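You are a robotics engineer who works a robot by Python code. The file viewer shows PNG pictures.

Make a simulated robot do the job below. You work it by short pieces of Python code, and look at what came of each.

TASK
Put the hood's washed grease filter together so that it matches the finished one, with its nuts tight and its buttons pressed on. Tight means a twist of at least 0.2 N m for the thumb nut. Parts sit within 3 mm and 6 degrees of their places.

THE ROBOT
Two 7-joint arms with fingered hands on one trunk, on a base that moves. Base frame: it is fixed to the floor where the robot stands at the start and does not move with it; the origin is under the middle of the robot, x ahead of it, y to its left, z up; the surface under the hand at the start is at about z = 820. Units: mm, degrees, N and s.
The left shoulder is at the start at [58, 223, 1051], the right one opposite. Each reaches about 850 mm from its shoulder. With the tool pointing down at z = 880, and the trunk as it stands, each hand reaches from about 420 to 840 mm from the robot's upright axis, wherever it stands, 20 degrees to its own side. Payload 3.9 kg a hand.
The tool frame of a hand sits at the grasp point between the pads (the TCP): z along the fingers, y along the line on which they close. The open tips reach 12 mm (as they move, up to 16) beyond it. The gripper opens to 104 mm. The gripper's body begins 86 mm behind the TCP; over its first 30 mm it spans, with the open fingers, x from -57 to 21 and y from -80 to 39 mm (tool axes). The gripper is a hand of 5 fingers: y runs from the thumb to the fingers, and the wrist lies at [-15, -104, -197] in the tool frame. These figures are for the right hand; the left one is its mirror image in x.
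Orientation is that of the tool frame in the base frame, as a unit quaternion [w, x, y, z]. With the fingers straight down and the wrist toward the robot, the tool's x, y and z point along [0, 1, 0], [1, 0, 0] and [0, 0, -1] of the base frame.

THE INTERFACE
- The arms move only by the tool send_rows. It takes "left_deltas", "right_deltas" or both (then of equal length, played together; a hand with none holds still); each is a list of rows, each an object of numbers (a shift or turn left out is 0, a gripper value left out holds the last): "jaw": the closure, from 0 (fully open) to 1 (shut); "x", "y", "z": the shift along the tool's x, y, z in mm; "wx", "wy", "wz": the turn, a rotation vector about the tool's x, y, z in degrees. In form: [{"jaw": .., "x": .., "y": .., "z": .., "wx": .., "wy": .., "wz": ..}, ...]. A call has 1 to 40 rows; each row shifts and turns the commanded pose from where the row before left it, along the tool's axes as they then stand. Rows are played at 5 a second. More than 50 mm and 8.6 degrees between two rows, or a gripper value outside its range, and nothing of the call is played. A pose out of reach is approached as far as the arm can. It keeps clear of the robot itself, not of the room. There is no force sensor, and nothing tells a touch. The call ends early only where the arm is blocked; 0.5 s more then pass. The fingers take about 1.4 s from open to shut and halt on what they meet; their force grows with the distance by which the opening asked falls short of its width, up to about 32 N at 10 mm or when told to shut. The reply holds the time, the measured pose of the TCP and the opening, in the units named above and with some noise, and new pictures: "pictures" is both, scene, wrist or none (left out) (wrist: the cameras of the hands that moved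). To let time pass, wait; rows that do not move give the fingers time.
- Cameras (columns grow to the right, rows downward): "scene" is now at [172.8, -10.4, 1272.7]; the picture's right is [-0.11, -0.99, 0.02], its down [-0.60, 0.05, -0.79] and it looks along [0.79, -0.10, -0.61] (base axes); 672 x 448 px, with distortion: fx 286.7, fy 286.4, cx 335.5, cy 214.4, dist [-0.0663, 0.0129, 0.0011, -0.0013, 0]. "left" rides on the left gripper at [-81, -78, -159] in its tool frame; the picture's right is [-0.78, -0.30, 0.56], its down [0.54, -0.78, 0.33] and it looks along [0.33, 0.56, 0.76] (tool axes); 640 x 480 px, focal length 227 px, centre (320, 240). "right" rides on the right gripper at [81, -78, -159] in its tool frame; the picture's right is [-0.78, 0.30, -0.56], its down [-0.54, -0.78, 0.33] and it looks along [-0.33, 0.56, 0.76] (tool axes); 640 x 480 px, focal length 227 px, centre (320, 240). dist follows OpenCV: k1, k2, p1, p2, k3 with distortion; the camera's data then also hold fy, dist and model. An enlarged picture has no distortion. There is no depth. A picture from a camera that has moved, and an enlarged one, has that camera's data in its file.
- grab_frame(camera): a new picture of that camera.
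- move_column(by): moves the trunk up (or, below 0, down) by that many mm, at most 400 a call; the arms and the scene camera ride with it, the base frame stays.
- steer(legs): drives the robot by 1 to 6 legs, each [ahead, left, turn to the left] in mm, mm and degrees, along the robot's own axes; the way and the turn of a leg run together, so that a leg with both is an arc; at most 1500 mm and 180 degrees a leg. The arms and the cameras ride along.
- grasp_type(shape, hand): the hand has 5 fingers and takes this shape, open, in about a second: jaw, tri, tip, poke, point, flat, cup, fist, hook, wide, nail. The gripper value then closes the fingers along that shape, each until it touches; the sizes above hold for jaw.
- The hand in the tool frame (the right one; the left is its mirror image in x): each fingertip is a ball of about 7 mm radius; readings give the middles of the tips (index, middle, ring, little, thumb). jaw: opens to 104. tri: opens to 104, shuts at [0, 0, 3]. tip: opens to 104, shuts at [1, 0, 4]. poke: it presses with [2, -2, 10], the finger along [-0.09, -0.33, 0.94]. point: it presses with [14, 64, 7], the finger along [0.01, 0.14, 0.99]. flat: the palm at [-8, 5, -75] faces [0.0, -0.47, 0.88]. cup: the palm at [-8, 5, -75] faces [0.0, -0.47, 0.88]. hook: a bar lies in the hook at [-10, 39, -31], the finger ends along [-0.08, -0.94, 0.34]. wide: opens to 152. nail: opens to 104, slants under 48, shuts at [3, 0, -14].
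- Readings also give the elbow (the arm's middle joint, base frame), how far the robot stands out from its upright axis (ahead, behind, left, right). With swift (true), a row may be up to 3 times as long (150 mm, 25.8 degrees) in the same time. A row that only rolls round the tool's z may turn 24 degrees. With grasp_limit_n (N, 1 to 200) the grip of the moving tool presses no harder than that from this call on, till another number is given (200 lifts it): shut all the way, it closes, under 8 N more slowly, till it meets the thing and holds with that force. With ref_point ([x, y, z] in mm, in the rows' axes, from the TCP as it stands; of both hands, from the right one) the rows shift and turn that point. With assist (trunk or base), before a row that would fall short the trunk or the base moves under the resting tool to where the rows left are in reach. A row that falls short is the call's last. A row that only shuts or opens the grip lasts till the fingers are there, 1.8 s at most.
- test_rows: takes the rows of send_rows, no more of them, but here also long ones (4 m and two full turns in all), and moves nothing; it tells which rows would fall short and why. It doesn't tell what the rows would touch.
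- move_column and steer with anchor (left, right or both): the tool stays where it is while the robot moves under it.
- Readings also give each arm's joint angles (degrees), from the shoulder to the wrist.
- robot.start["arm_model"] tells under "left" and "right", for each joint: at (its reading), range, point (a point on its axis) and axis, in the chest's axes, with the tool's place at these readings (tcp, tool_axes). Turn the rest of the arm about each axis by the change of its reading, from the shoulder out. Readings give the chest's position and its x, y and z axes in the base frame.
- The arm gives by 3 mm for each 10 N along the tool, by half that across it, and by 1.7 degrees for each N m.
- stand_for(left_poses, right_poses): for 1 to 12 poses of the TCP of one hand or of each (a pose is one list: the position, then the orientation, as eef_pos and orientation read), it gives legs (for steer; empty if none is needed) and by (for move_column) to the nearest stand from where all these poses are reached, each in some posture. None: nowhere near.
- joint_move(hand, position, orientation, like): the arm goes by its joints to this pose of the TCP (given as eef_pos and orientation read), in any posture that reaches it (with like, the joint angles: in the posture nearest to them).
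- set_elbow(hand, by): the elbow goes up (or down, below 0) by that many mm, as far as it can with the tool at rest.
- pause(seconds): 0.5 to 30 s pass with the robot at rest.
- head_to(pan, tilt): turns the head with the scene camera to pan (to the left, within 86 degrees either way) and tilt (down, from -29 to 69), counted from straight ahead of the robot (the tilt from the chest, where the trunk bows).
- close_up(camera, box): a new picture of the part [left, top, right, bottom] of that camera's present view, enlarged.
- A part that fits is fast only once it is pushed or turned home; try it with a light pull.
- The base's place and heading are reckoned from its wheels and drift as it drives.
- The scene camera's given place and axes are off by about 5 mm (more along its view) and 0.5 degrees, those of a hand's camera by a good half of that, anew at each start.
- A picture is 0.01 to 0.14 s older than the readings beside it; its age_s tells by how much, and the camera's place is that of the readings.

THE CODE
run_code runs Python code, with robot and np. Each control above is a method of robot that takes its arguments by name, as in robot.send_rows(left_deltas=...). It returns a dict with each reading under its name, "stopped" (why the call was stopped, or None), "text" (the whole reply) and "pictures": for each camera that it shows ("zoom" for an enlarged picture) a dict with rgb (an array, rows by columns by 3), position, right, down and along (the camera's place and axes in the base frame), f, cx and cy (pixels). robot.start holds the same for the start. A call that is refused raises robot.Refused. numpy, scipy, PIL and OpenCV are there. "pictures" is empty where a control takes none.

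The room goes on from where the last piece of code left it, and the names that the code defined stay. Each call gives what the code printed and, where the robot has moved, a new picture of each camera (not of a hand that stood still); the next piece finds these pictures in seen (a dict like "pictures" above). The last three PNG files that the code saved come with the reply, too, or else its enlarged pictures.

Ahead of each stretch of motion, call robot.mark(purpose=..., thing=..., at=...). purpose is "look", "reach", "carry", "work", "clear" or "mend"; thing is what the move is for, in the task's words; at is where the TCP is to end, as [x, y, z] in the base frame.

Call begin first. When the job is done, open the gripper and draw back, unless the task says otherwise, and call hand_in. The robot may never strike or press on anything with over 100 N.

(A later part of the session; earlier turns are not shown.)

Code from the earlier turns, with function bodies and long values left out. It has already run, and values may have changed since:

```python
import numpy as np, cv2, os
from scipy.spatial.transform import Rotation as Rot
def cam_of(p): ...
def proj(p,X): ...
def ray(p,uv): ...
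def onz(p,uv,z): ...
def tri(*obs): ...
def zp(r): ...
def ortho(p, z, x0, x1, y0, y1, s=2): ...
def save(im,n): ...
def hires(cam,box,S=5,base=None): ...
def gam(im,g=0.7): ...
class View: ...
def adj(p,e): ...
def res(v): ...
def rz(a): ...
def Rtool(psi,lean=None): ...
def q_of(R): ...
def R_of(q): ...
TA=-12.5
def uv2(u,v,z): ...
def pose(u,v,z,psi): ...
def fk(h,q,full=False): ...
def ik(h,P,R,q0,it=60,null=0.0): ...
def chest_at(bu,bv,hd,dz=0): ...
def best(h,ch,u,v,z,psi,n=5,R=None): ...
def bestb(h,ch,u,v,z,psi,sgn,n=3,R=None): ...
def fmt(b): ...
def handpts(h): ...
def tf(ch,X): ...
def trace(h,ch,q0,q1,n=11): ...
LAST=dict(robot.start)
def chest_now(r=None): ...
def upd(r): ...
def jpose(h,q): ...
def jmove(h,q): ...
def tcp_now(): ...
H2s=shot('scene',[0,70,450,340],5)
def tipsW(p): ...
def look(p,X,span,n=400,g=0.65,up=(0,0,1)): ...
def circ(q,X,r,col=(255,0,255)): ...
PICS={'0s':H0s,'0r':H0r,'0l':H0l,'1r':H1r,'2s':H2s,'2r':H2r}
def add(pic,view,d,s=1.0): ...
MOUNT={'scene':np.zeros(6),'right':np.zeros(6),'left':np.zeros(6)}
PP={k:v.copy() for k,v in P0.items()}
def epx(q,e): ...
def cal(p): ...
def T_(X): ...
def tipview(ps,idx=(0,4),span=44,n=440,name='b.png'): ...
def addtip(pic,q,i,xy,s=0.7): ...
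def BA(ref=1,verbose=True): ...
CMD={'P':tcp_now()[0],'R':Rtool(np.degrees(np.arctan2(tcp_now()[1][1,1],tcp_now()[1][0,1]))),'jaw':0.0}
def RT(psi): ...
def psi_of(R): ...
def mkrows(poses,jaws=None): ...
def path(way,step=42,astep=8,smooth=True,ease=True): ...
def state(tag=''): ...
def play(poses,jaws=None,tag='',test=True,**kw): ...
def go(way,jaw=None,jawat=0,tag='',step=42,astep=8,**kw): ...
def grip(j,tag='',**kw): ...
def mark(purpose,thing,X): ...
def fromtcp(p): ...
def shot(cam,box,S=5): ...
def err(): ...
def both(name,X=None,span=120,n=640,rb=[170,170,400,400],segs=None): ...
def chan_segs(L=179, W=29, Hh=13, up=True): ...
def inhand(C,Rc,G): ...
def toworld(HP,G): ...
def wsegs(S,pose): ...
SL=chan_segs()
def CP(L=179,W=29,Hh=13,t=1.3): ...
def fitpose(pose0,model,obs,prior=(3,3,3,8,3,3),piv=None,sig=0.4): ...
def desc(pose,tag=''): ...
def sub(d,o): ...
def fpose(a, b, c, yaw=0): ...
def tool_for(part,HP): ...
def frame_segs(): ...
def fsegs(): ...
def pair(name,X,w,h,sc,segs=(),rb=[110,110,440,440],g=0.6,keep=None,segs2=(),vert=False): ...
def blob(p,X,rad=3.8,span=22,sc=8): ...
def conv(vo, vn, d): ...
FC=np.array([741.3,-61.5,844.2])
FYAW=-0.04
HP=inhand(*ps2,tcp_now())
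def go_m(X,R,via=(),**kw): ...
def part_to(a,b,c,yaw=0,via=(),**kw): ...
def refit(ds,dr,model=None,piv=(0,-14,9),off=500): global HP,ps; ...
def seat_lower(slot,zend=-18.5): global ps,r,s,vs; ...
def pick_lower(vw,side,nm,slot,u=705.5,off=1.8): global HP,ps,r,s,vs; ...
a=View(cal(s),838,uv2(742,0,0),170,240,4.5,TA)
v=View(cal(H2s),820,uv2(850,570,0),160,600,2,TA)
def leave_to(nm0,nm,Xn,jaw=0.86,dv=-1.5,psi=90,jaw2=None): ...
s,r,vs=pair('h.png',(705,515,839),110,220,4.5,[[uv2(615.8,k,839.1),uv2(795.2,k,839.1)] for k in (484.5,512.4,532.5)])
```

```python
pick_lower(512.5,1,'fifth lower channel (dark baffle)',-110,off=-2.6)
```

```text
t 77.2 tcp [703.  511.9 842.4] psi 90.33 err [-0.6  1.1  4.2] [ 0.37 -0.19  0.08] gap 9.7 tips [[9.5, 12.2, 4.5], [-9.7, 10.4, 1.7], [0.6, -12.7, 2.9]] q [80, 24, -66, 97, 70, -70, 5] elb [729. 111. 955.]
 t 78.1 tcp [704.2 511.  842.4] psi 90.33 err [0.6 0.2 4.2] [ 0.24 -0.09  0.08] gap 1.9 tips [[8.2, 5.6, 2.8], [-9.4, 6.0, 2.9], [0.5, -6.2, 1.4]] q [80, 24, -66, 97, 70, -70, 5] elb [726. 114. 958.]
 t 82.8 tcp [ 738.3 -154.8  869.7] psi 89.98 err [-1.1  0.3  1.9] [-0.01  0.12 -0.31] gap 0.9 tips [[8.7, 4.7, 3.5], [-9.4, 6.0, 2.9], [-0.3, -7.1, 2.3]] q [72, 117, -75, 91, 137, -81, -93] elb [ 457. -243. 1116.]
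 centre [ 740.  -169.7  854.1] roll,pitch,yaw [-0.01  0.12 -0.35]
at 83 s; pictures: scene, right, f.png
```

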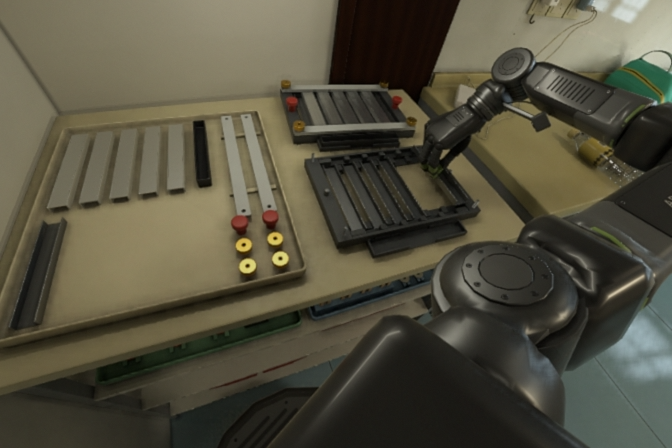

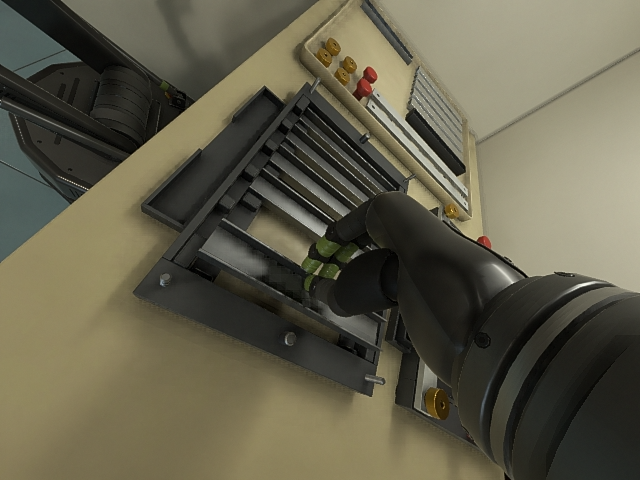

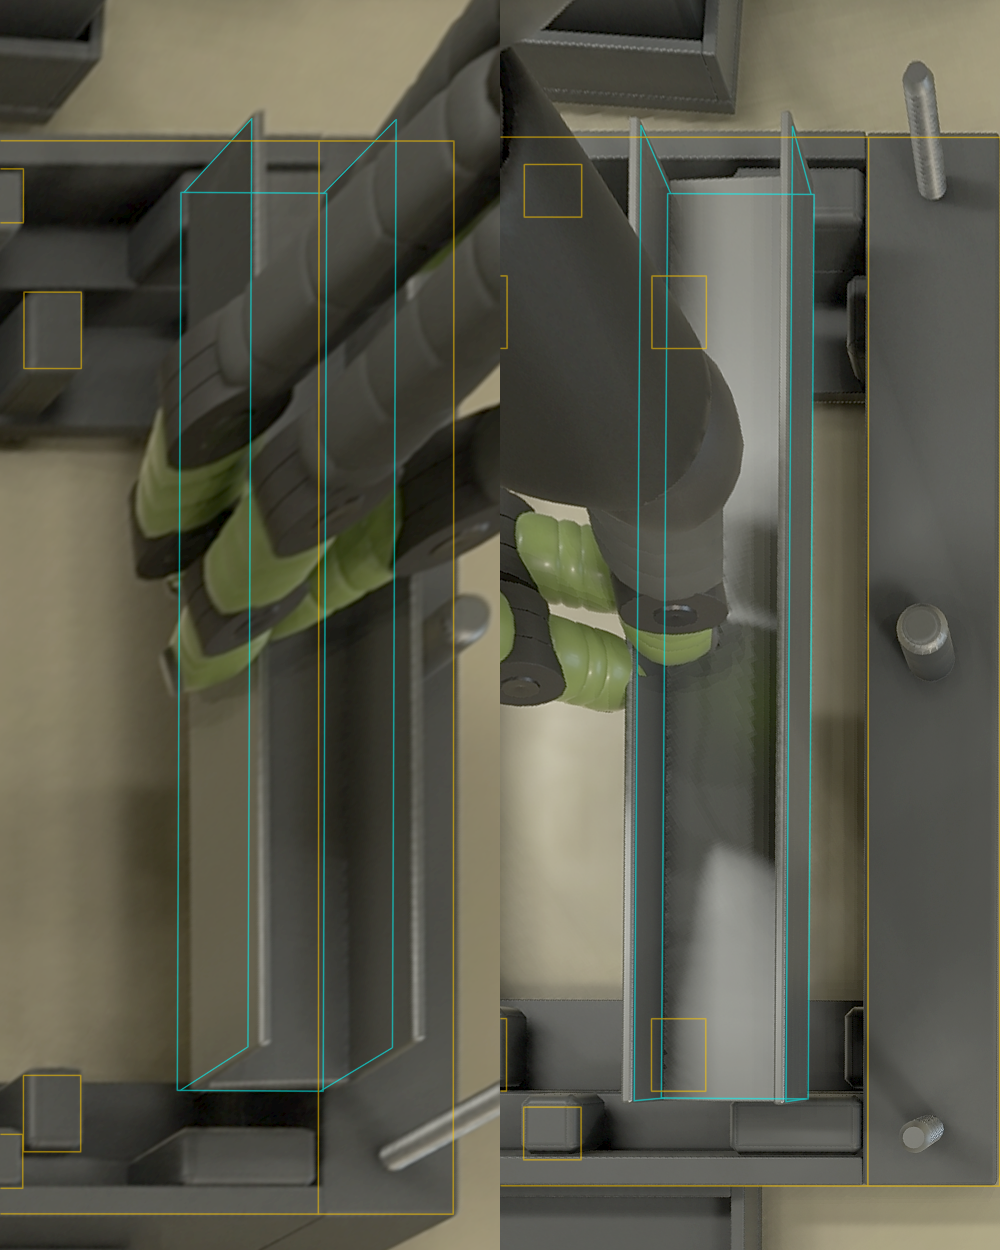

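```python
PICS['6r']=r; PICS['6s']=s
add('6r',vs[1],sub(dict(FRs=(866,132),NRs=(865,1186),pegR=(922,627),sNR=(915,1137),sFR=(918,73)),500),1.3)
add('6s',vs[0],dict(FRs=(320,133),NR=(454,1214),NRs=(320,1214)),1.5)
N=BA(verbose=False); print(MOUNT['right'].round(2),MOUNT['scene'].round(2),N['6r'].round(2),N['5r'].round(2))
for n in ['FL','FR','NL','NR','FRs','NRs','sNL','sFL','sNR','sFR','pegL','pegR']: print(n,T_(PP[n]).round(1),end='; ')
def set_frame():
    global FC,FYAW
    c={n:T_(PP[n]) for n in ('FL','FR','NL','NR')}; FC=np.mean(list(c.values()),0)
    dv=(c['FL']+c['NL']-c['FR']-c['NR'])/2; du=(c['FL']+c['FR']-c['NL']-c['NR'])/2
    FYAW=float(np.degrees(0.65*np.arctan2(-dv[0],dv[1])+0.35*np.arctan2(du[1],du[0]))); print('\nframe',FC.round(1),round(FYAW,2),du.round(1),dv.round(1))
set_frame()
def recal(vs): 
    return [View(cal(p),v.z,v.c,v.W/v.sc,v.H/v.sc,v.sc,TA) for p,v in zip((s,r),vs)]
vo=vs; vs=recal(vo)
ds=conv(vo[0],vs[0],dict(nlt=(265,1043),nrt=(419,1037),nlb=(191,1092),flt=(259,112)))
dr=conv(vo[1],vs[1],sub(dict(nlt=(627,1100),nrt=(780,1102),nrb=(806,1100),flt=(635,119),frt=(786,113),frb=(815,181),fli=(673,180)),500))
refit(ds,dr,piv=(0,14,9),off=0)
seat_lower(-110)
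```

```text
[-0.79  2.8  -2.87 -0.11  0.18 -0.03] [ 4.31  3.02 -1.26  0.4   0.43 -0.57] [-0.05  0.06 -0.13 -0.02 -0.01  0.  ] [ 0.04 -0.23  0.02  0.05  0.01  0.02]
FL [850.8  98.5 844.4]; FR [ 851.  -221.   844.4]; NL [631.9  98.4 844.4]; NR [ 631.7 -220.6  844.4]; FRs [ 851.4 -193.3  844.3]; NRs [ 631.7 -193.   844.4]; sNL [643.8  84.9 866.1]; sFL [840.1  85.  866.1]; sNR [ 643.7 -206.7  866. ]; sFR [ 840.  -207.3  866.2]; pegL [742.   85.1 857.9]; pegR [ 741.7 -207.   858.1]; 
frame [741.3 -61.2 844.4] -0.01 [ 2.191e+02 -1.000e-01 -0.000e+00] [  0.  319.3  -0. ]
fit [-0.36 -0.24  1.77 -3.25  0.3   0.1 ] res mm [-0.6 -0.4 -0.6 -0.2  0.6 -1.3  0.1  0.1  0.5  0.5 -0.   0.4  0.2  0.2
  0.5  0.1  0.1 -0.4 -0.4  0.1 -0.4  0.4]
 centre [ 739.6 -170.4  856.6] roll,pitch,yaw [-3.26  0.43 -0.25]
 t 83.7 tcp [ 739.2 -157.1  850.7] psi 90.1 err [-1.7 -0.5  2.3] [ 0.02 -0.01 -0.42] gap 0.9 tips [[8.7, 4.7, 3.5], [-9.4, 6.0, 2.9], [-0.3, -7.1, 2.3]] q [74, 116, -80, 89, 140, -80, -98] elb [ 458. -246. 1109.]
   part in frame [  -0.6 -110.8   -7.6] [ 0.03 -0.13 -0.11]
 t 84.7 tcp [ 740.5 -157.7  839.7] psi 90.45 err [-1.1 -1.9  2.2] [ 0.05 -0.14 -0.2 ] gap 0.8 tips [[8.9, 4.3, 3.0], [-8.7, 5.0, 3.5], [-0.3, -7.1, 2.3]] q [74, 116, -82, 89, 140, -78, -99] elb [ 464. -244. 1106.]
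   part in frame [   0.7 -111.4  -18.6] [ 0.03 -0.13  0.23]
at 85 s; pictures: scene, right, g.png
```

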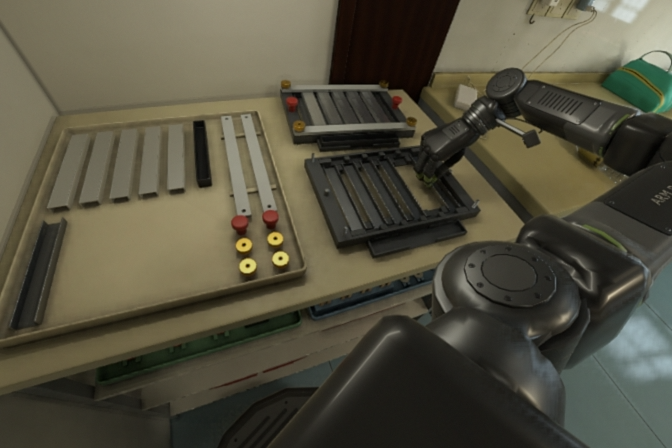

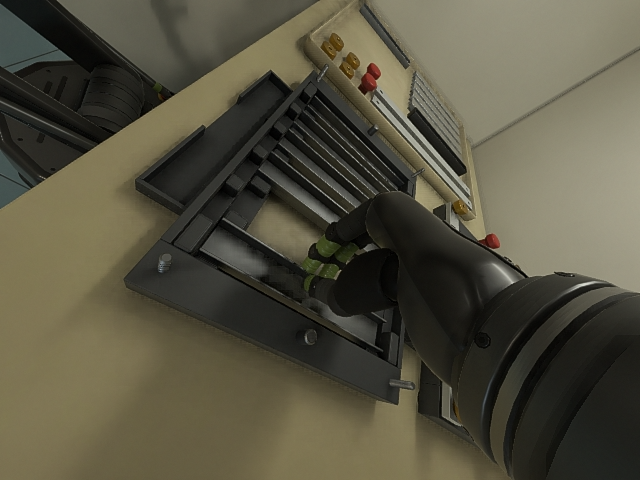

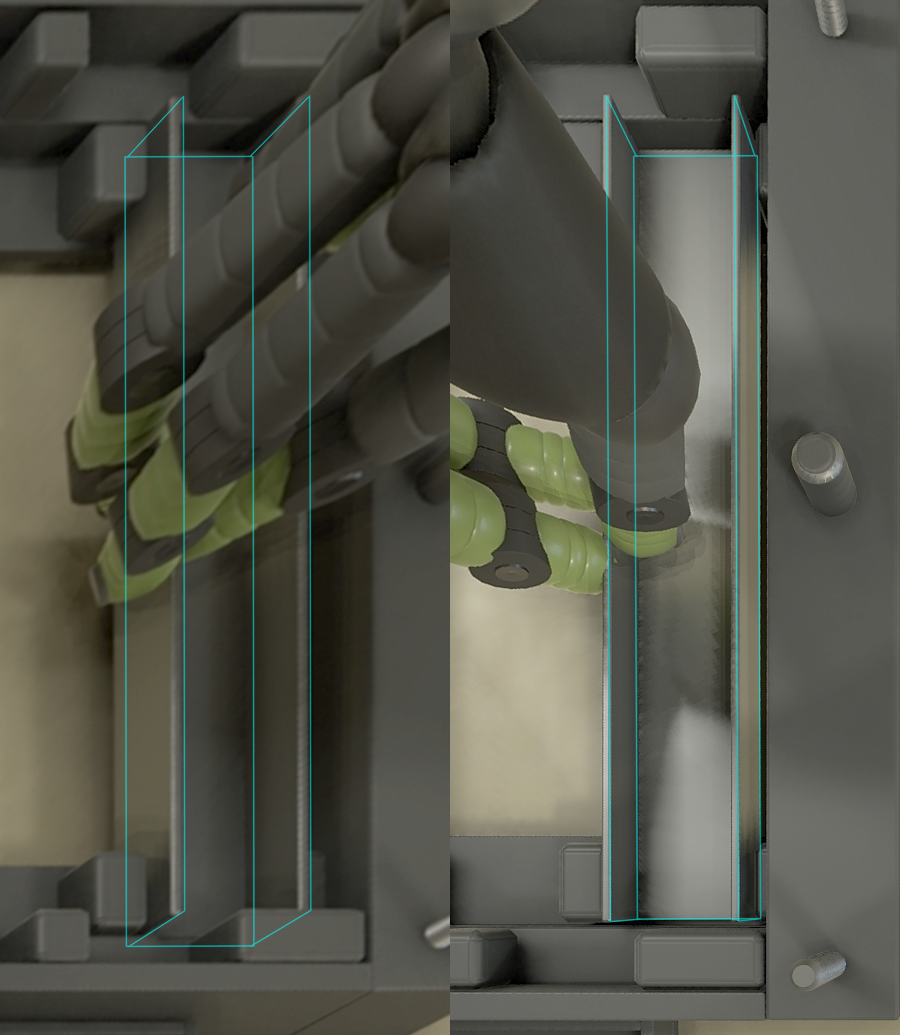

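```python
leave_to('fifth lower channel (dark baffle)','sixth lower channel (dark baffle)',(705.5,531,855),jaw=0.89,dv=1.5)
s,r,vs=pair('h.png',(705,540,839),100,220,4.5,[[uv2(615.8,k,839.1),uv2(795.2,k,839.1)] for k in (532.6,560.5)])
```

```text
open t 85.8 tcp [ 740.6 -154.9  839.2] psi 90.57 err [-1.   0.9  1.7] [ 0.03 -0.03 -0.07] gap 10.9 tips [[8.6, 11.1, 3.3], [-8.5, 10.1, 3.1], [-0.2, -12.9, 2.9]] q [74, 116, -82, 89, 140, -78, -99] elb [ 461. -243. 1106.]
 t 91.3 tcp [706.5 528.9 854.6] psi 89.64 err [ 1.  -2.1 -0.4] [ 0.    0.   -0.36] gap 13.1 tips [[9.3, 12.5, 3.6], [-8.6, 12.7, 3.9], [0.3, -14.2, 3.2]] q [82, 20, -66, 93, 70, -71, 5] elb [728. 137. 965.]
at 91 s; pictures: scene, right, h.png
```

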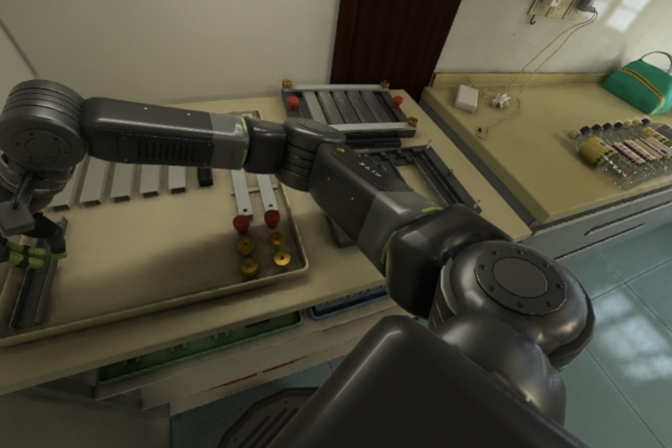

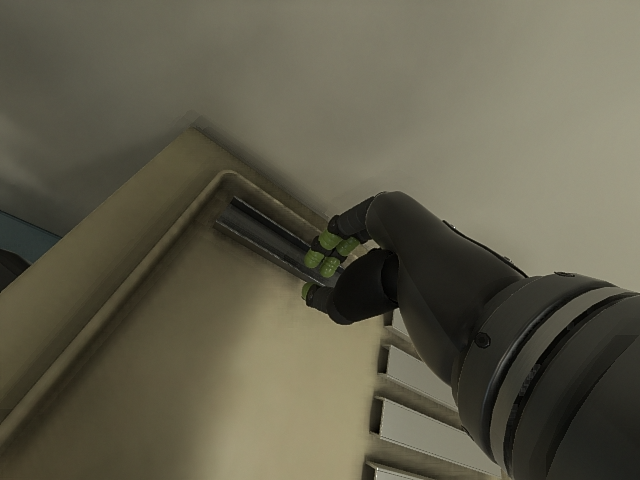

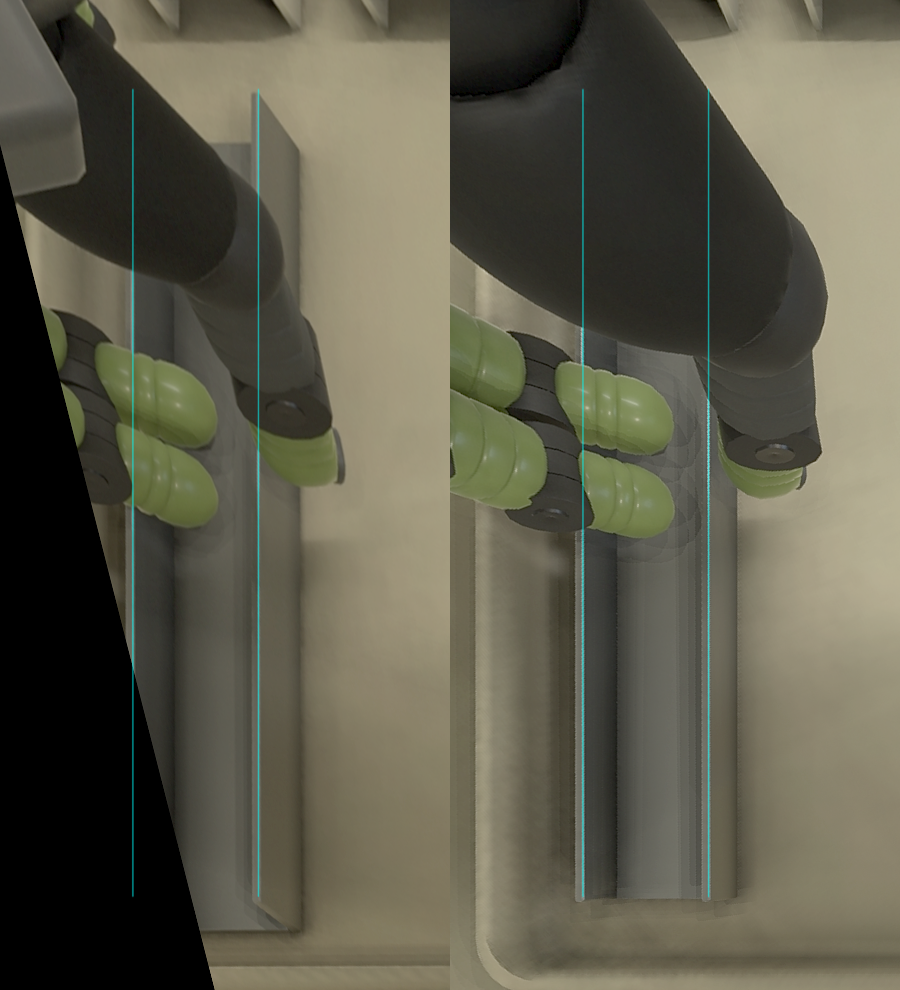

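```python
def fpose(a,b,c,yaw=0,roll=0):
    R=rz(TA+FYAW); return rz(TA)@FC+R@np.array([a,b,c],float),R@rz(yaw)@Rot.from_euler('x',roll,degrees=True).as_matrix()
def part_to(a,b,c,yaw=0,roll=0,via=(),**kw):
    X,R=tool_for(fpose(a,b,c,yaw,roll),HP); r=go_m(X,R,via=[tool_for(fpose(*v,yaw,roll),HP) for v in via],**kw)
    ps=toworld(HP,tcp_now()); F=fpose(0,0,0); print('   part in frame',(F[1].T@(ps[0]-F[0])).round(1),np.degrees(Rot.from_matrix(F[1].T@ps[1]).as_rotvec()).round(2)); return ps
go_m((705.5,531.8,840.0),90,step=8); grip(1.0,grasp_limit_n=12)
G=tcp_now(); tp=np.array(LAST['right_fingertips']); ymid=((tp[0,1]+tp[1,1])/2+tp[4,1])/2
HP=inhand(uv2(705.5,T_(G[0])[1]+ymid+13.5,825.7),rz(TA)@Rot.from_euler('x',-5,degrees=True).as_matrix(),G)
X,R=tool_for(fpose(0,-67.3,10,0,-12),HP); X0=T_(CMD['P'])
mark('carry','sixth lower channel (dark baffle)',X-[0,0,25])
go([((X0[0],X0[1],X0[2]+16),None),((X0[0]+3,X0[1]-25,896),None),((X[0],X[1]+60,898),R),(X+[0,1.5,-2],R)],step=42)
ps=toworld(HP,tcp_now()); desc(ps)
s,r,vs=pair('f.png',(745,-61.5-66,852),100,250,5,wsegs(SL,ps),segs2=fsegs())
```

```text
t 92.3 tcp [705.3 531.7 841.8] psi 90.21 err [ 0.8 -2.2  1.4] [ 0.14 -0.21 -0.15] gap 11.4 tips [[9.0, 13.0, 4.5], [-8.6, 12.7, 3.9], [0.3, -14.2, 3.2]] q [81, 20, -66, 92, 70, -70, 4] elb [726. 136. 957.]
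 t 93.6 tcp [707.3 532.1 841.8] psi 90.21 err [ 2.8 -1.8  1.4] [ 0.03 -0.23 -0.15] gap 0.0 tips [[9.9, 4.1, 3.6], [-9.3, 4.5, 4.1], [-0.3, -7.8, 2.4]] q [81, 20, -66, 92, 70, -70, 4] elb [726. 136. 957.]
 t 99.2 tcp [ 741.8 -138.2  871.6] psi 89.83 err [-1.3 -1.6  1.8] [-0.04 -0.   -0.37] gap 0.0 tips [[9.9, 4.1, 3.6], [-9.3, 4.5, 4.1], [-0.3, -7.8, 2.4]] q [70, 117, -71, 96, 132, -78, -86] elb [ 459. -241. 1119.]
 centre [ 740.1 -128.5  854.2] roll,pitch,yaw [-12.04   0.04  -0.38]
at 99 s; pictures: scene, right, f.png
```

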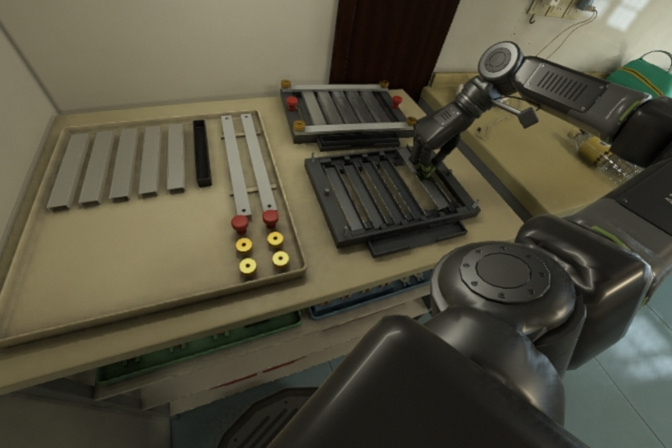

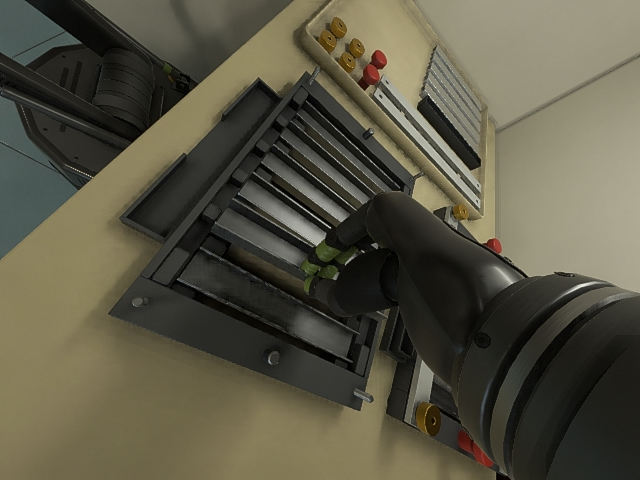

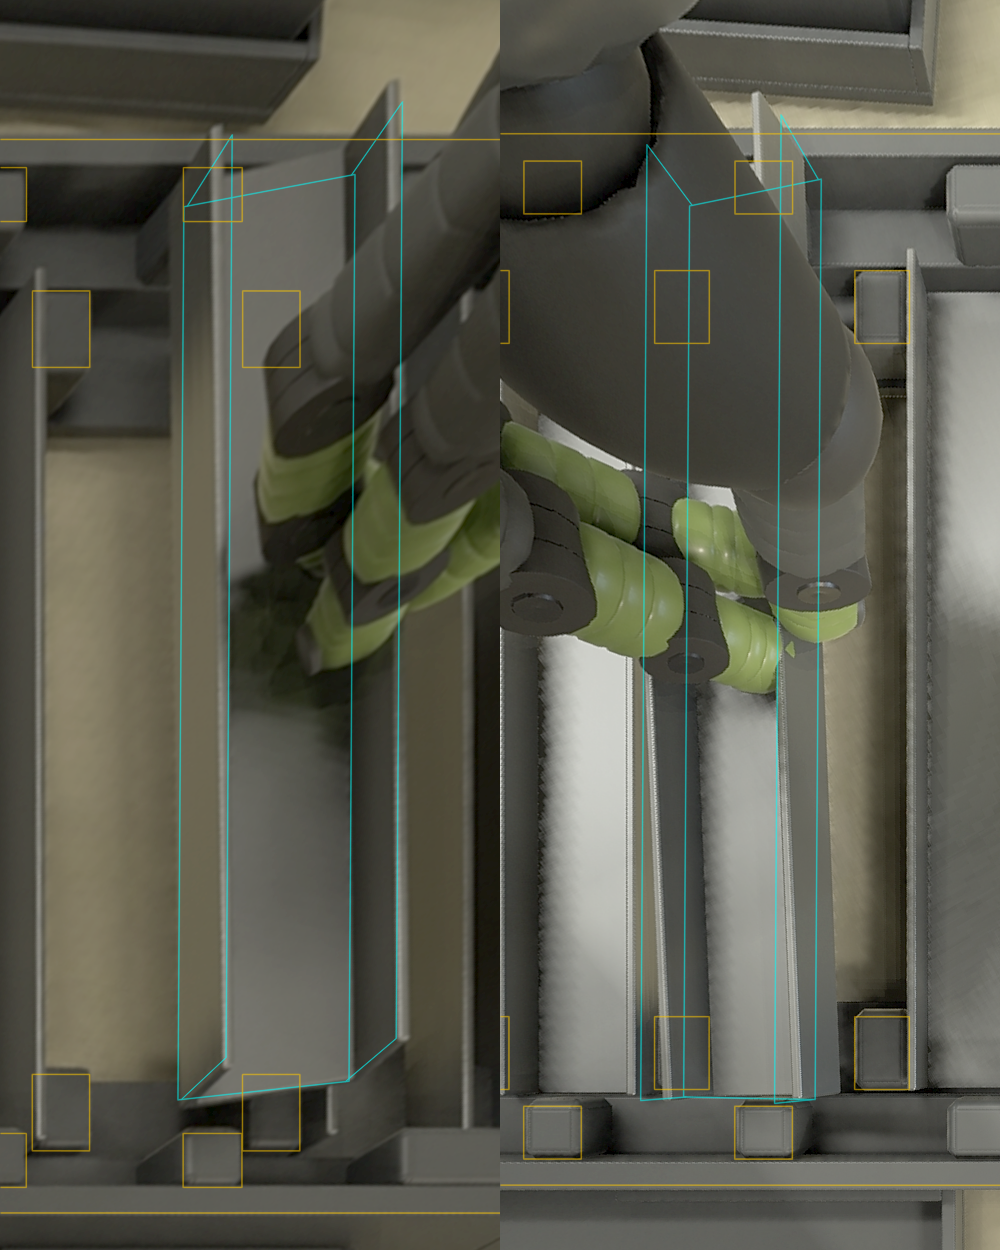

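```python
refit(dict(nlt=(225,1066),nrt=(405,1039),nlb=(180,1106),nrb=(357,1078),flt=(217,126),frt=(395,81)),dict(nlt=(668,1096),nrt=(797,1097),nrb=(838,1094),frt=(756,94),frb=(803,168)))
ps=part_to(0,-67,-5,roll=-12,via=[(0,-67,5)],step=8)
s,r,vs=pair('g.png',(742,-61.5-66,845),100,230,4.5,wsegs(SL,ps))
```

```text
fit [ 1.31 -0.    0.06 -2.88 -1.87  1.75] res mm [ 0.4  0.2 -0.9  0.1  0.5  0.   0.1  0.2  0.5  0.4 -0.1  0.3  0.   0.2
 -0.3 -0.3 -0.2 -0.8  0.1  0.4 -0.3 -1.8]
 centre [ 741.3 -129.1  853.7] roll,pitch,yaw [-14.92  -1.63   1.57]
 t 100.1 tcp [ 741.5 -137.4  856.3] psi 88.65 err [-1.8 -0.8  1.3] [-0.16  0.37  0.02] gap 0.0 tips [[9.9, 4.1, 3.6], [-9.3, 4.5, 4.1], [-0.3, -7.8, 2.4]] q [71, 116, -74, 94, 135, -78, -88] elb [ 466. -243. 1112.]
   part in frame [ -0.7 -66.2  -5.5] [-12.12   0.33   0.42]
at 100 s; pictures: scene, right, g.png
```

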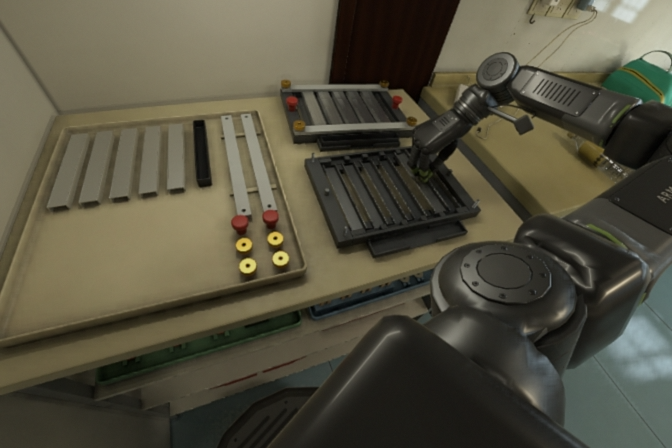

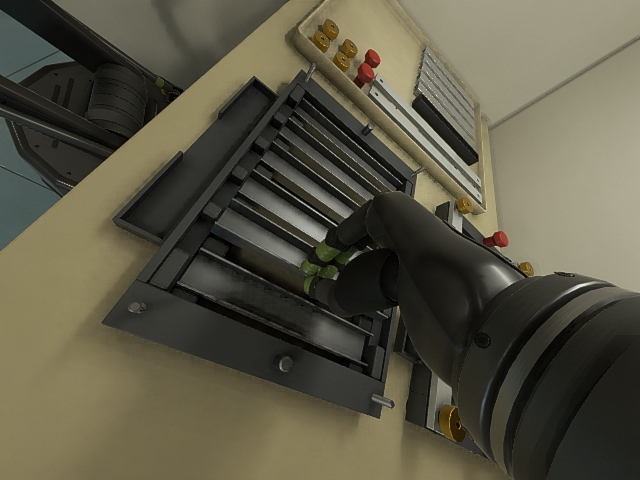

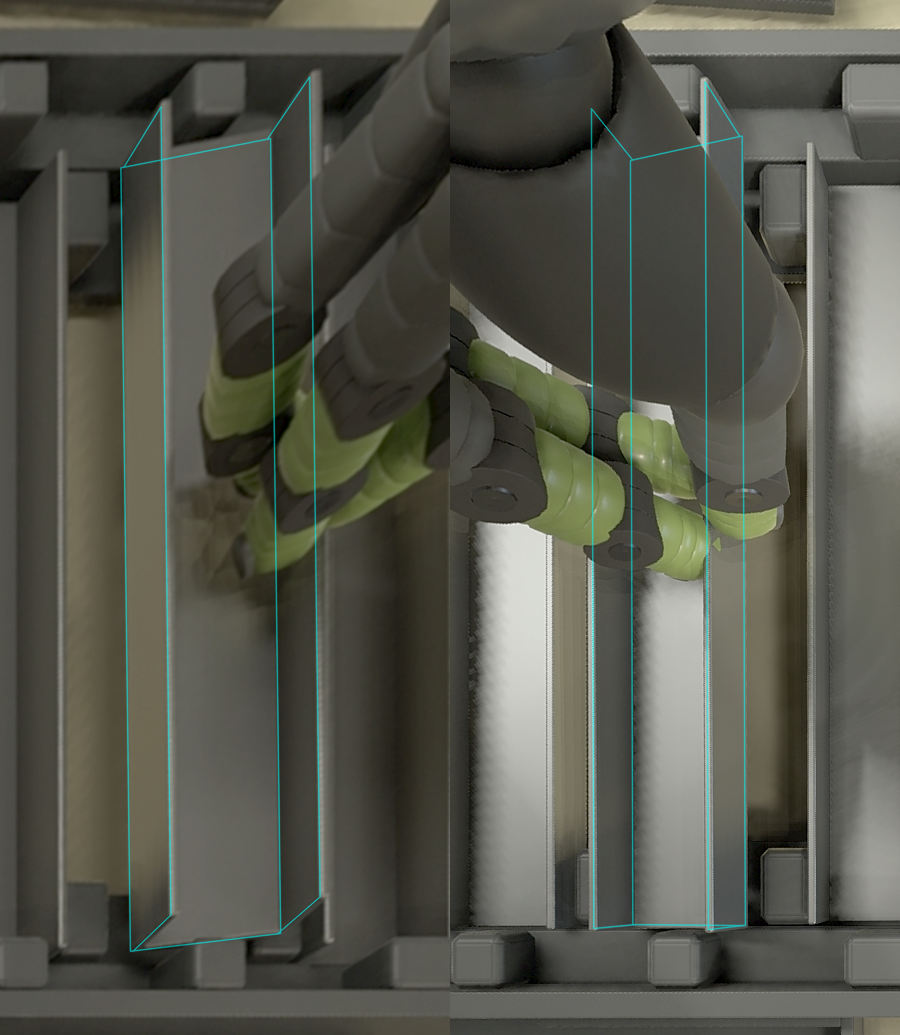

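```python
ps=part_to(0,-66.8,-15.3,roll=-12,step=5)
X=T_(CMD['P']); mark('clear','sixth lower channel (dark baffle)',(X[0],X[1],880))
grip(0.935,tag='open')
mark('reach','first upper channel (light baffle)',(925,355,840))
go([((X[0],X[1]+1,X[2]+18),None),((X[0]+15,X[1]+25,895),90),((905,315,895),90),((925.3,355,857),90)],step=42,jaw=0.665,jawat=0.25)
SU=chan_segs(206.3,29,13,up=False); CPU=CP(206.3,29,13)
s,r,vs=pair('h.png',(925,355,839),120,240,4.2,wsegs(SU,(uv2(925.3,355,826),rz(TA))))
print(LAST['right_fingertips'])
p=shot('scene',[300,140,490,265],6); View(cal(p),838,uv2(741,-61,0),330,240,3.4,TA).show('i.png',0.6)
```

```text
t 100.7 tcp [ 743.  -138.8  848.6] psi 88.03 err [-0.8 -1.5  3.4] [ 0.26 -0.14 -0.16] gap 0.0 tips [[7.9, 4.5, 3.5], [-9.6, 4.4, 3.8], [-1.0, -7.2, 2.6]] q [72, 116, -76, 94, 135, -76, -89] elb [ 466. -243. 1114.]
   part in frame [  1.2 -67.5 -13.1] [-11.58  -0.49  -0.23]
open t 102.2 tcp [ 743.6 -138.6  847.1] psi 88.04 err [-0.2 -1.4  1.9] [ 0.25 -0.03 -0.16] gap 5.1 tips [[7.7, 11.2, 4.7], [-8.4, 11.3, 5.6], [0.5, -11.2, 2.8]] q [72, 116, -76, 94, 135, -76, -89] elb [ 466. -243. 1114.]
 t 106.5 tcp [926.2 353.7 856.7] psi 89.98 err [ 0.9 -1.3 -0.3] [-0.02  0.23 -0.02] gap 35.1 tips [[7.9, 25.4, 3.8], [-8.0, 24.9, 4.3], [-0.8, -26.1, 3.3]] q [86, 38, -61, 64, 95, -74, -40] elb [737.  33. 994.]
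[[7.9, 25.4, 3.8], [-8.0, 24.9, 4.3], [-24.6, -6.9, -54.8], [-36.8, -7.4, -63.0], [-0.8, -26.1, 3.3]]
at 107 s; pictures: scene, right, h.png, i.png
```

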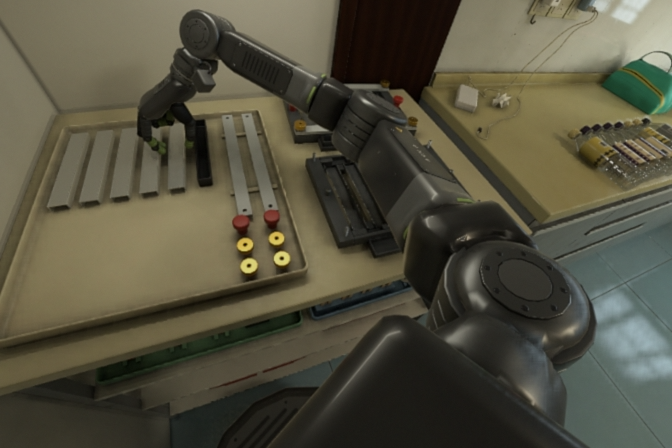

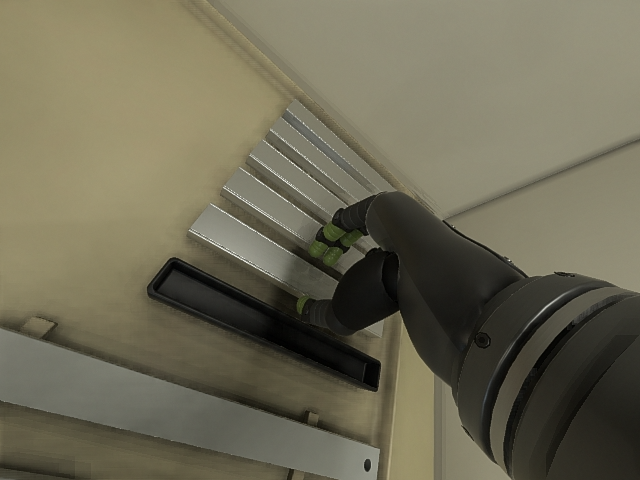

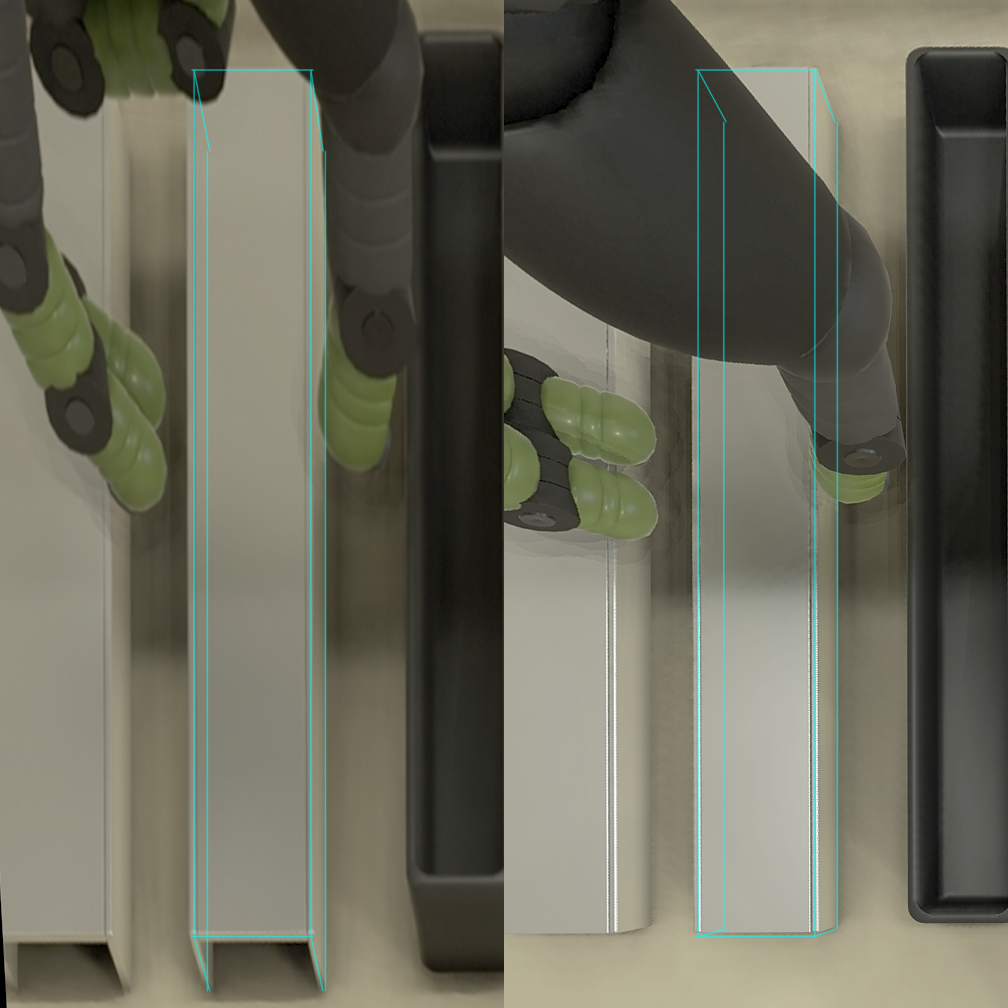

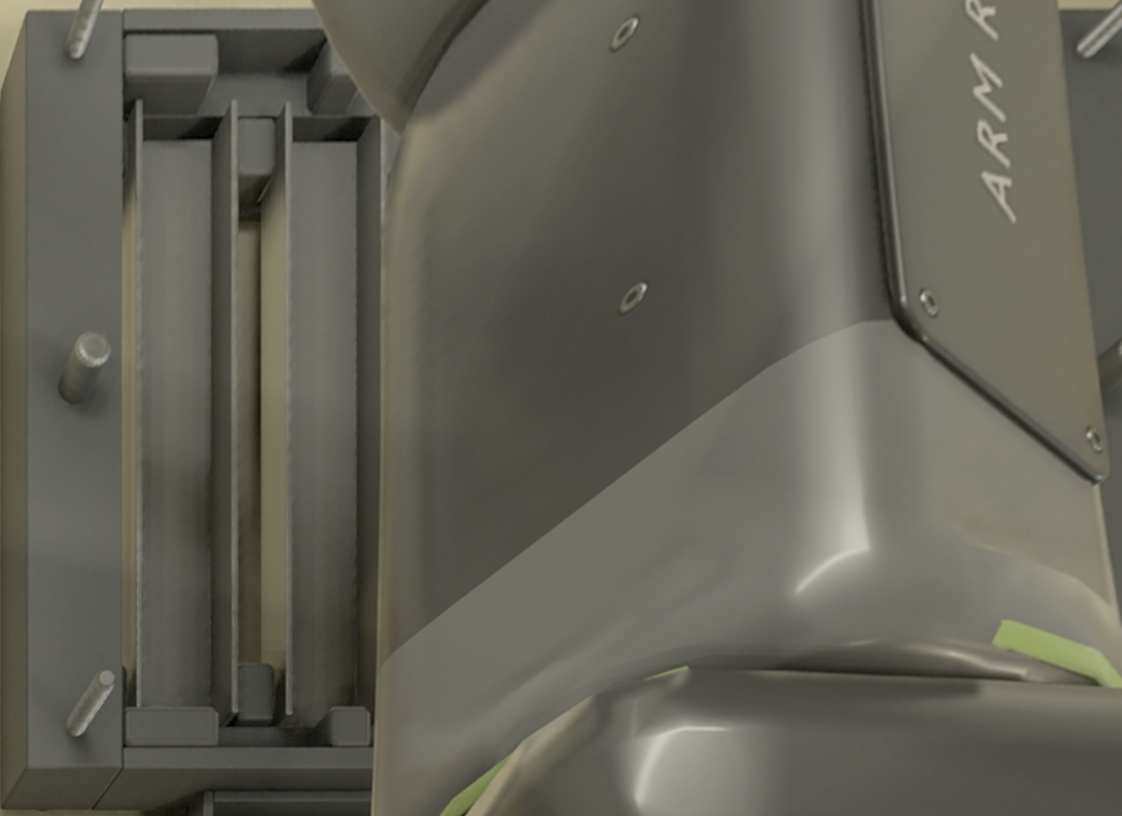

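```python
def pick_upper(vc,nm,slot,u=925.3,roll=0,dv=-0.3):
    global HP,ps,s,r,vs
    go_m((u,vc+dv,839.3),90,step=8)
    grip(1.0,grasp_limit_n=16)
    G=tcp_now(); tp=np.array(LAST['right_fingertips']); ymid=((tp[0,1]+tp[1,1])/2+tp[4,1])/2
    assert 24<LAST['right_finger_gap']<33
    HP=inhand(uv2(925.3,T_(G[0])[1]+ymid,826.0),rz(TA),G)
    X,R=tool_for(fpose(0,slot,10,0,roll),HP); X0=T_(CMD['P'])
    mark('carry',nm,X-[0,0,21])
    go([((X0[0],X0[1],X0[2]+16),None),((X0[0]-8,X0[1]-20,897),None),((X[0]+8,X[1]+(45 if slot>60 else 60),897),R),(X+[0,1.2,-1],R)],step=42)
    ps=toworld(HP,tcp_now()); desc(ps)
    s,r,vs=pair('f.png',(745,-61.2+slot,860),100,270,5,wsegs(SU,ps),segs2=fsegs())
pick_upper(355.1,'first upper channel (light baffle)',88)
p=shot('scene',[300,140,490,265],6); View(cal(p),838,uv2(741,-100,0),250,240,4,TA).show('i.png',0.6)
```

```text
t 107.5 tcp [924.2 354.5 841. ] psi 89.98 err [-0.2 -1.6  1.4] [ 0.08  0.35 -0.03] gap 35.1 tips [[7.9, 25.4, 3.8], [-8.9, 24.4, 2.5], [-0.8, -26.1, 3.3]] q [84, 38, -61, 65, 94, -73, -41] elb [736.  34. 986.]
 t 108.4 tcp [924.5 355.7 840.5] psi 89.98 err [ 0.1 -0.4  0.9] [-0.05  0.46 -0.03] gap 25.8 tips [[9.1, 19.0, 3.7], [-8.9, 18.8, 3.8], [0.3, -20.7, 2.3]] q [84, 38, -61, 65, 94, -73, -41] elb [735.  32. 986.]
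 t 111.6 tcp [740.9  26.1 869.7] psi 89.87 err [ 0.3 -2.9  1.8] [-0.14  0.22 -0.1 ] gap 23.0 tips [[7.5, 18.9, 4.4], [-7.8, 19.0, 4.5], [0.3, -20.7, 2.3]] q [72, 108, -68, 114, 128, -64, -63] elb [ 506. -239. 1096.]
 centre [741.6  25.1 855.2] roll,pitch,yaw [-0.14  0.22 -0.11]
at 112 s; pictures: scene, right, f.png, i.png
```

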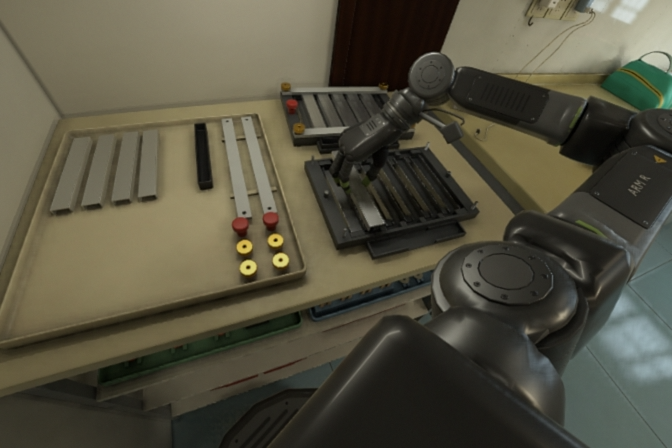

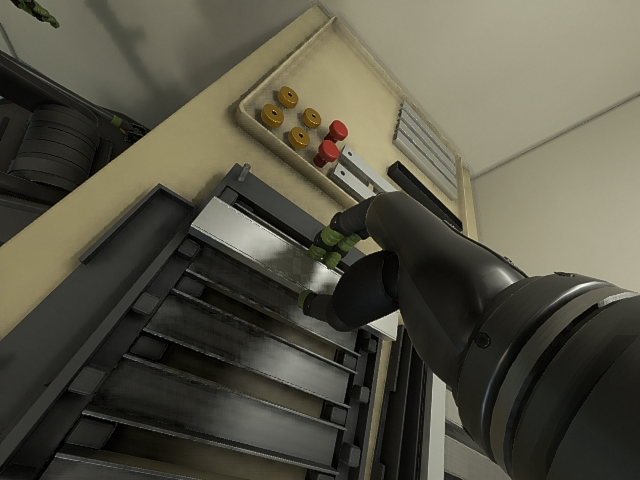

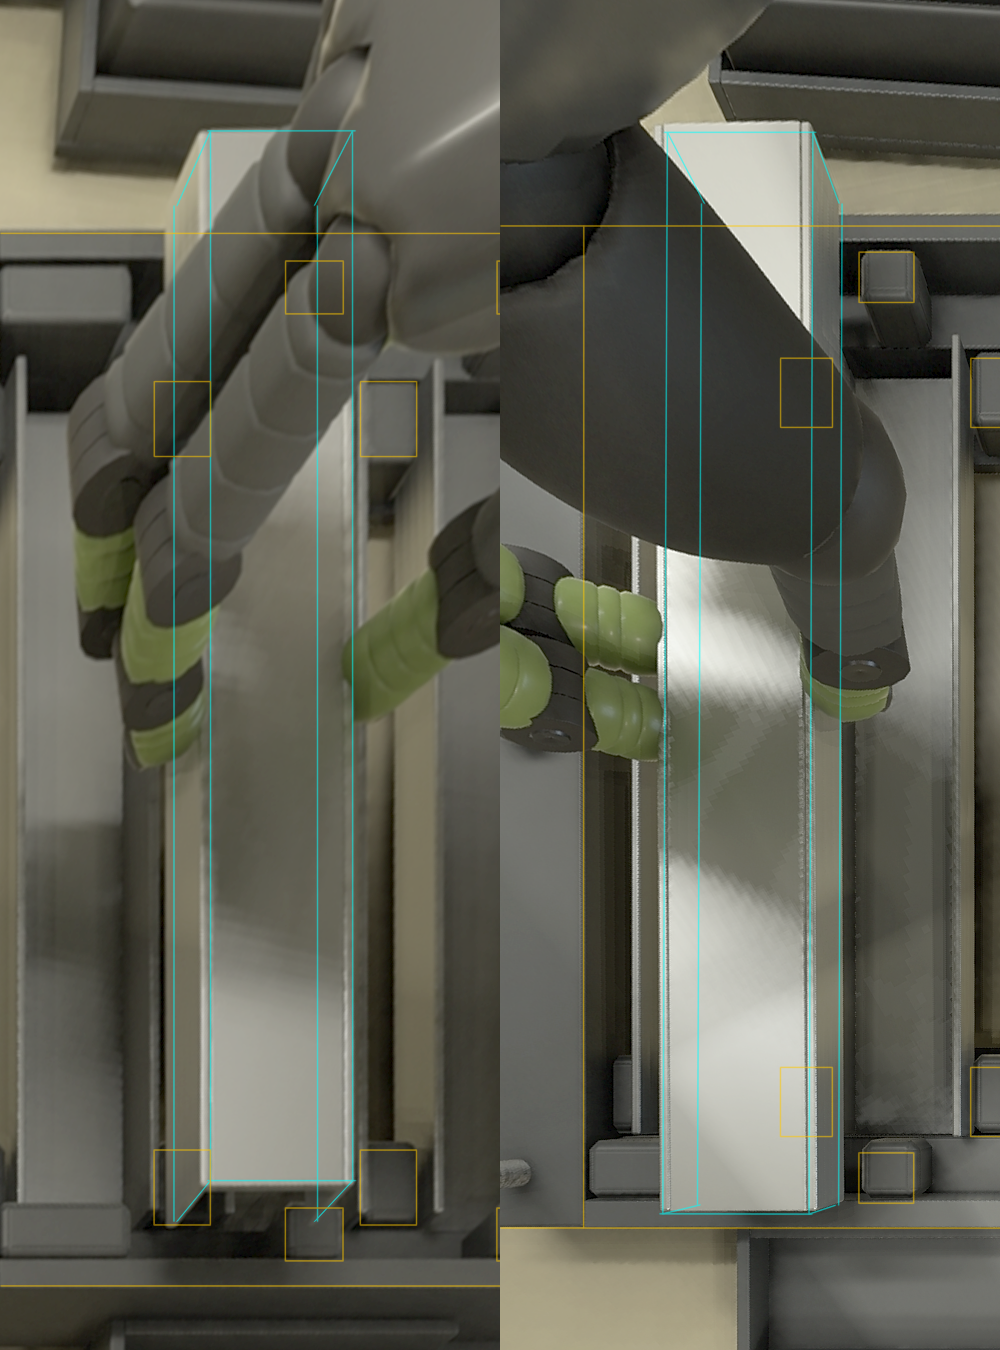

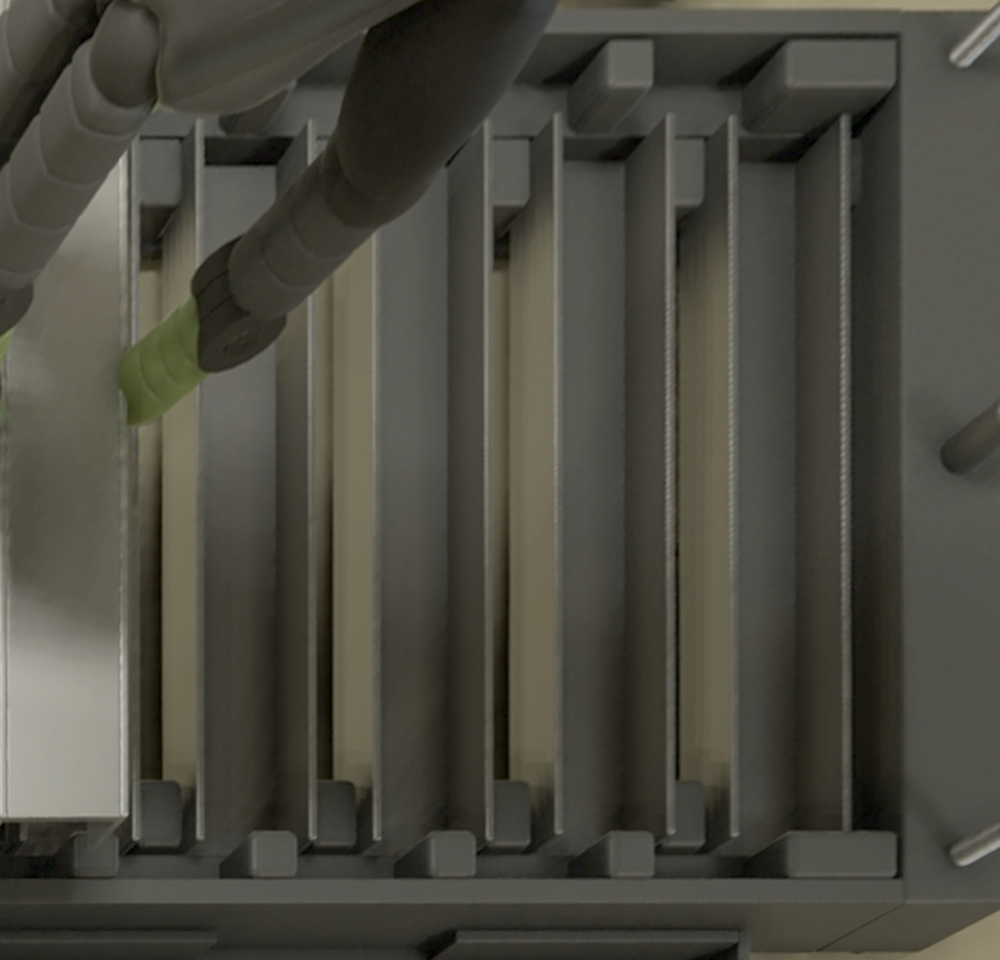

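```python
def seat_upper(slot,roll=0,zend=-12.0,dv=0):
    global ps,s,r,vs
    lift=14.5*abs(np.sin(np.radians(roll)))
    ps=part_to(0,slot+dv,2.5+lift,roll=roll,step=8)
    ps=part_to(0,slot+dv,zend+lift,roll=roll,step=5)
    s,r,vs=pair('g.png',(742,-61.2+slot,845),100,250,4.2,wsegs(SU,ps))
refit(dict(nlT=(201,1184),nrT=(352,1184),nlb=(166,1228),flT=(202,131)),dict(nlT=(659,1210),nrT=(817,1210),nrb=(843,1203),flT=(655,125),frT=(809,122),frb=(843,205)),model=CPU,piv=(0,0,9))
seat_upper(88)
```

```text
fit [ 0.27  0.53 -0.66 -0.39 -0.6   0.23] res mm [ 0.1  0.2 -0.5  0.   0.5 -0.6  0.2 -0.7  1.   0.2 -0.5  0.2 -0.4 -0.3
  0.5  0.8  0.1  1.  -1.3 -1.3]
 centre [742.   25.6 854.5] roll,pitch,yaw [-0.53 -0.39  0.12]
 t 112.7 tcp [741.6  27.4 861.7] psi 89.87 err [ 1.5 -2.7  1.5] [-0.37  0.2   0.03] gap 23.0 tips [[7.5, 18.9, 4.4], [-7.8, 19.0, 4.5], [0.3, -20.7, 2.3]] q [72, 107, -68, 114, 128, -63, -63] elb [ 507. -236. 1095.]
   part in frame [ 1.2 88.1  2.2] [-0.23 -0.01  0.13]
 t 113.7 tcp [738.9  29.6 848.4] psi 89.75 err [ 0.  -0.2  2.3] [-0.1  -0.1   0.04] gap 23.0 tips [[8.2, 18.5, 3.8], [-7.8, 19.0, 4.5], [0.3, -20.7, 2.3]] q [71, 107, -71, 114, 129, -60, -65] elb [ 507. -236. 1095.]
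   part in frame [ -1.4  90.5 -11.1] [ 0.26 -0.3   0.01]
at 114 s; pictures: scene, right, g.png
```

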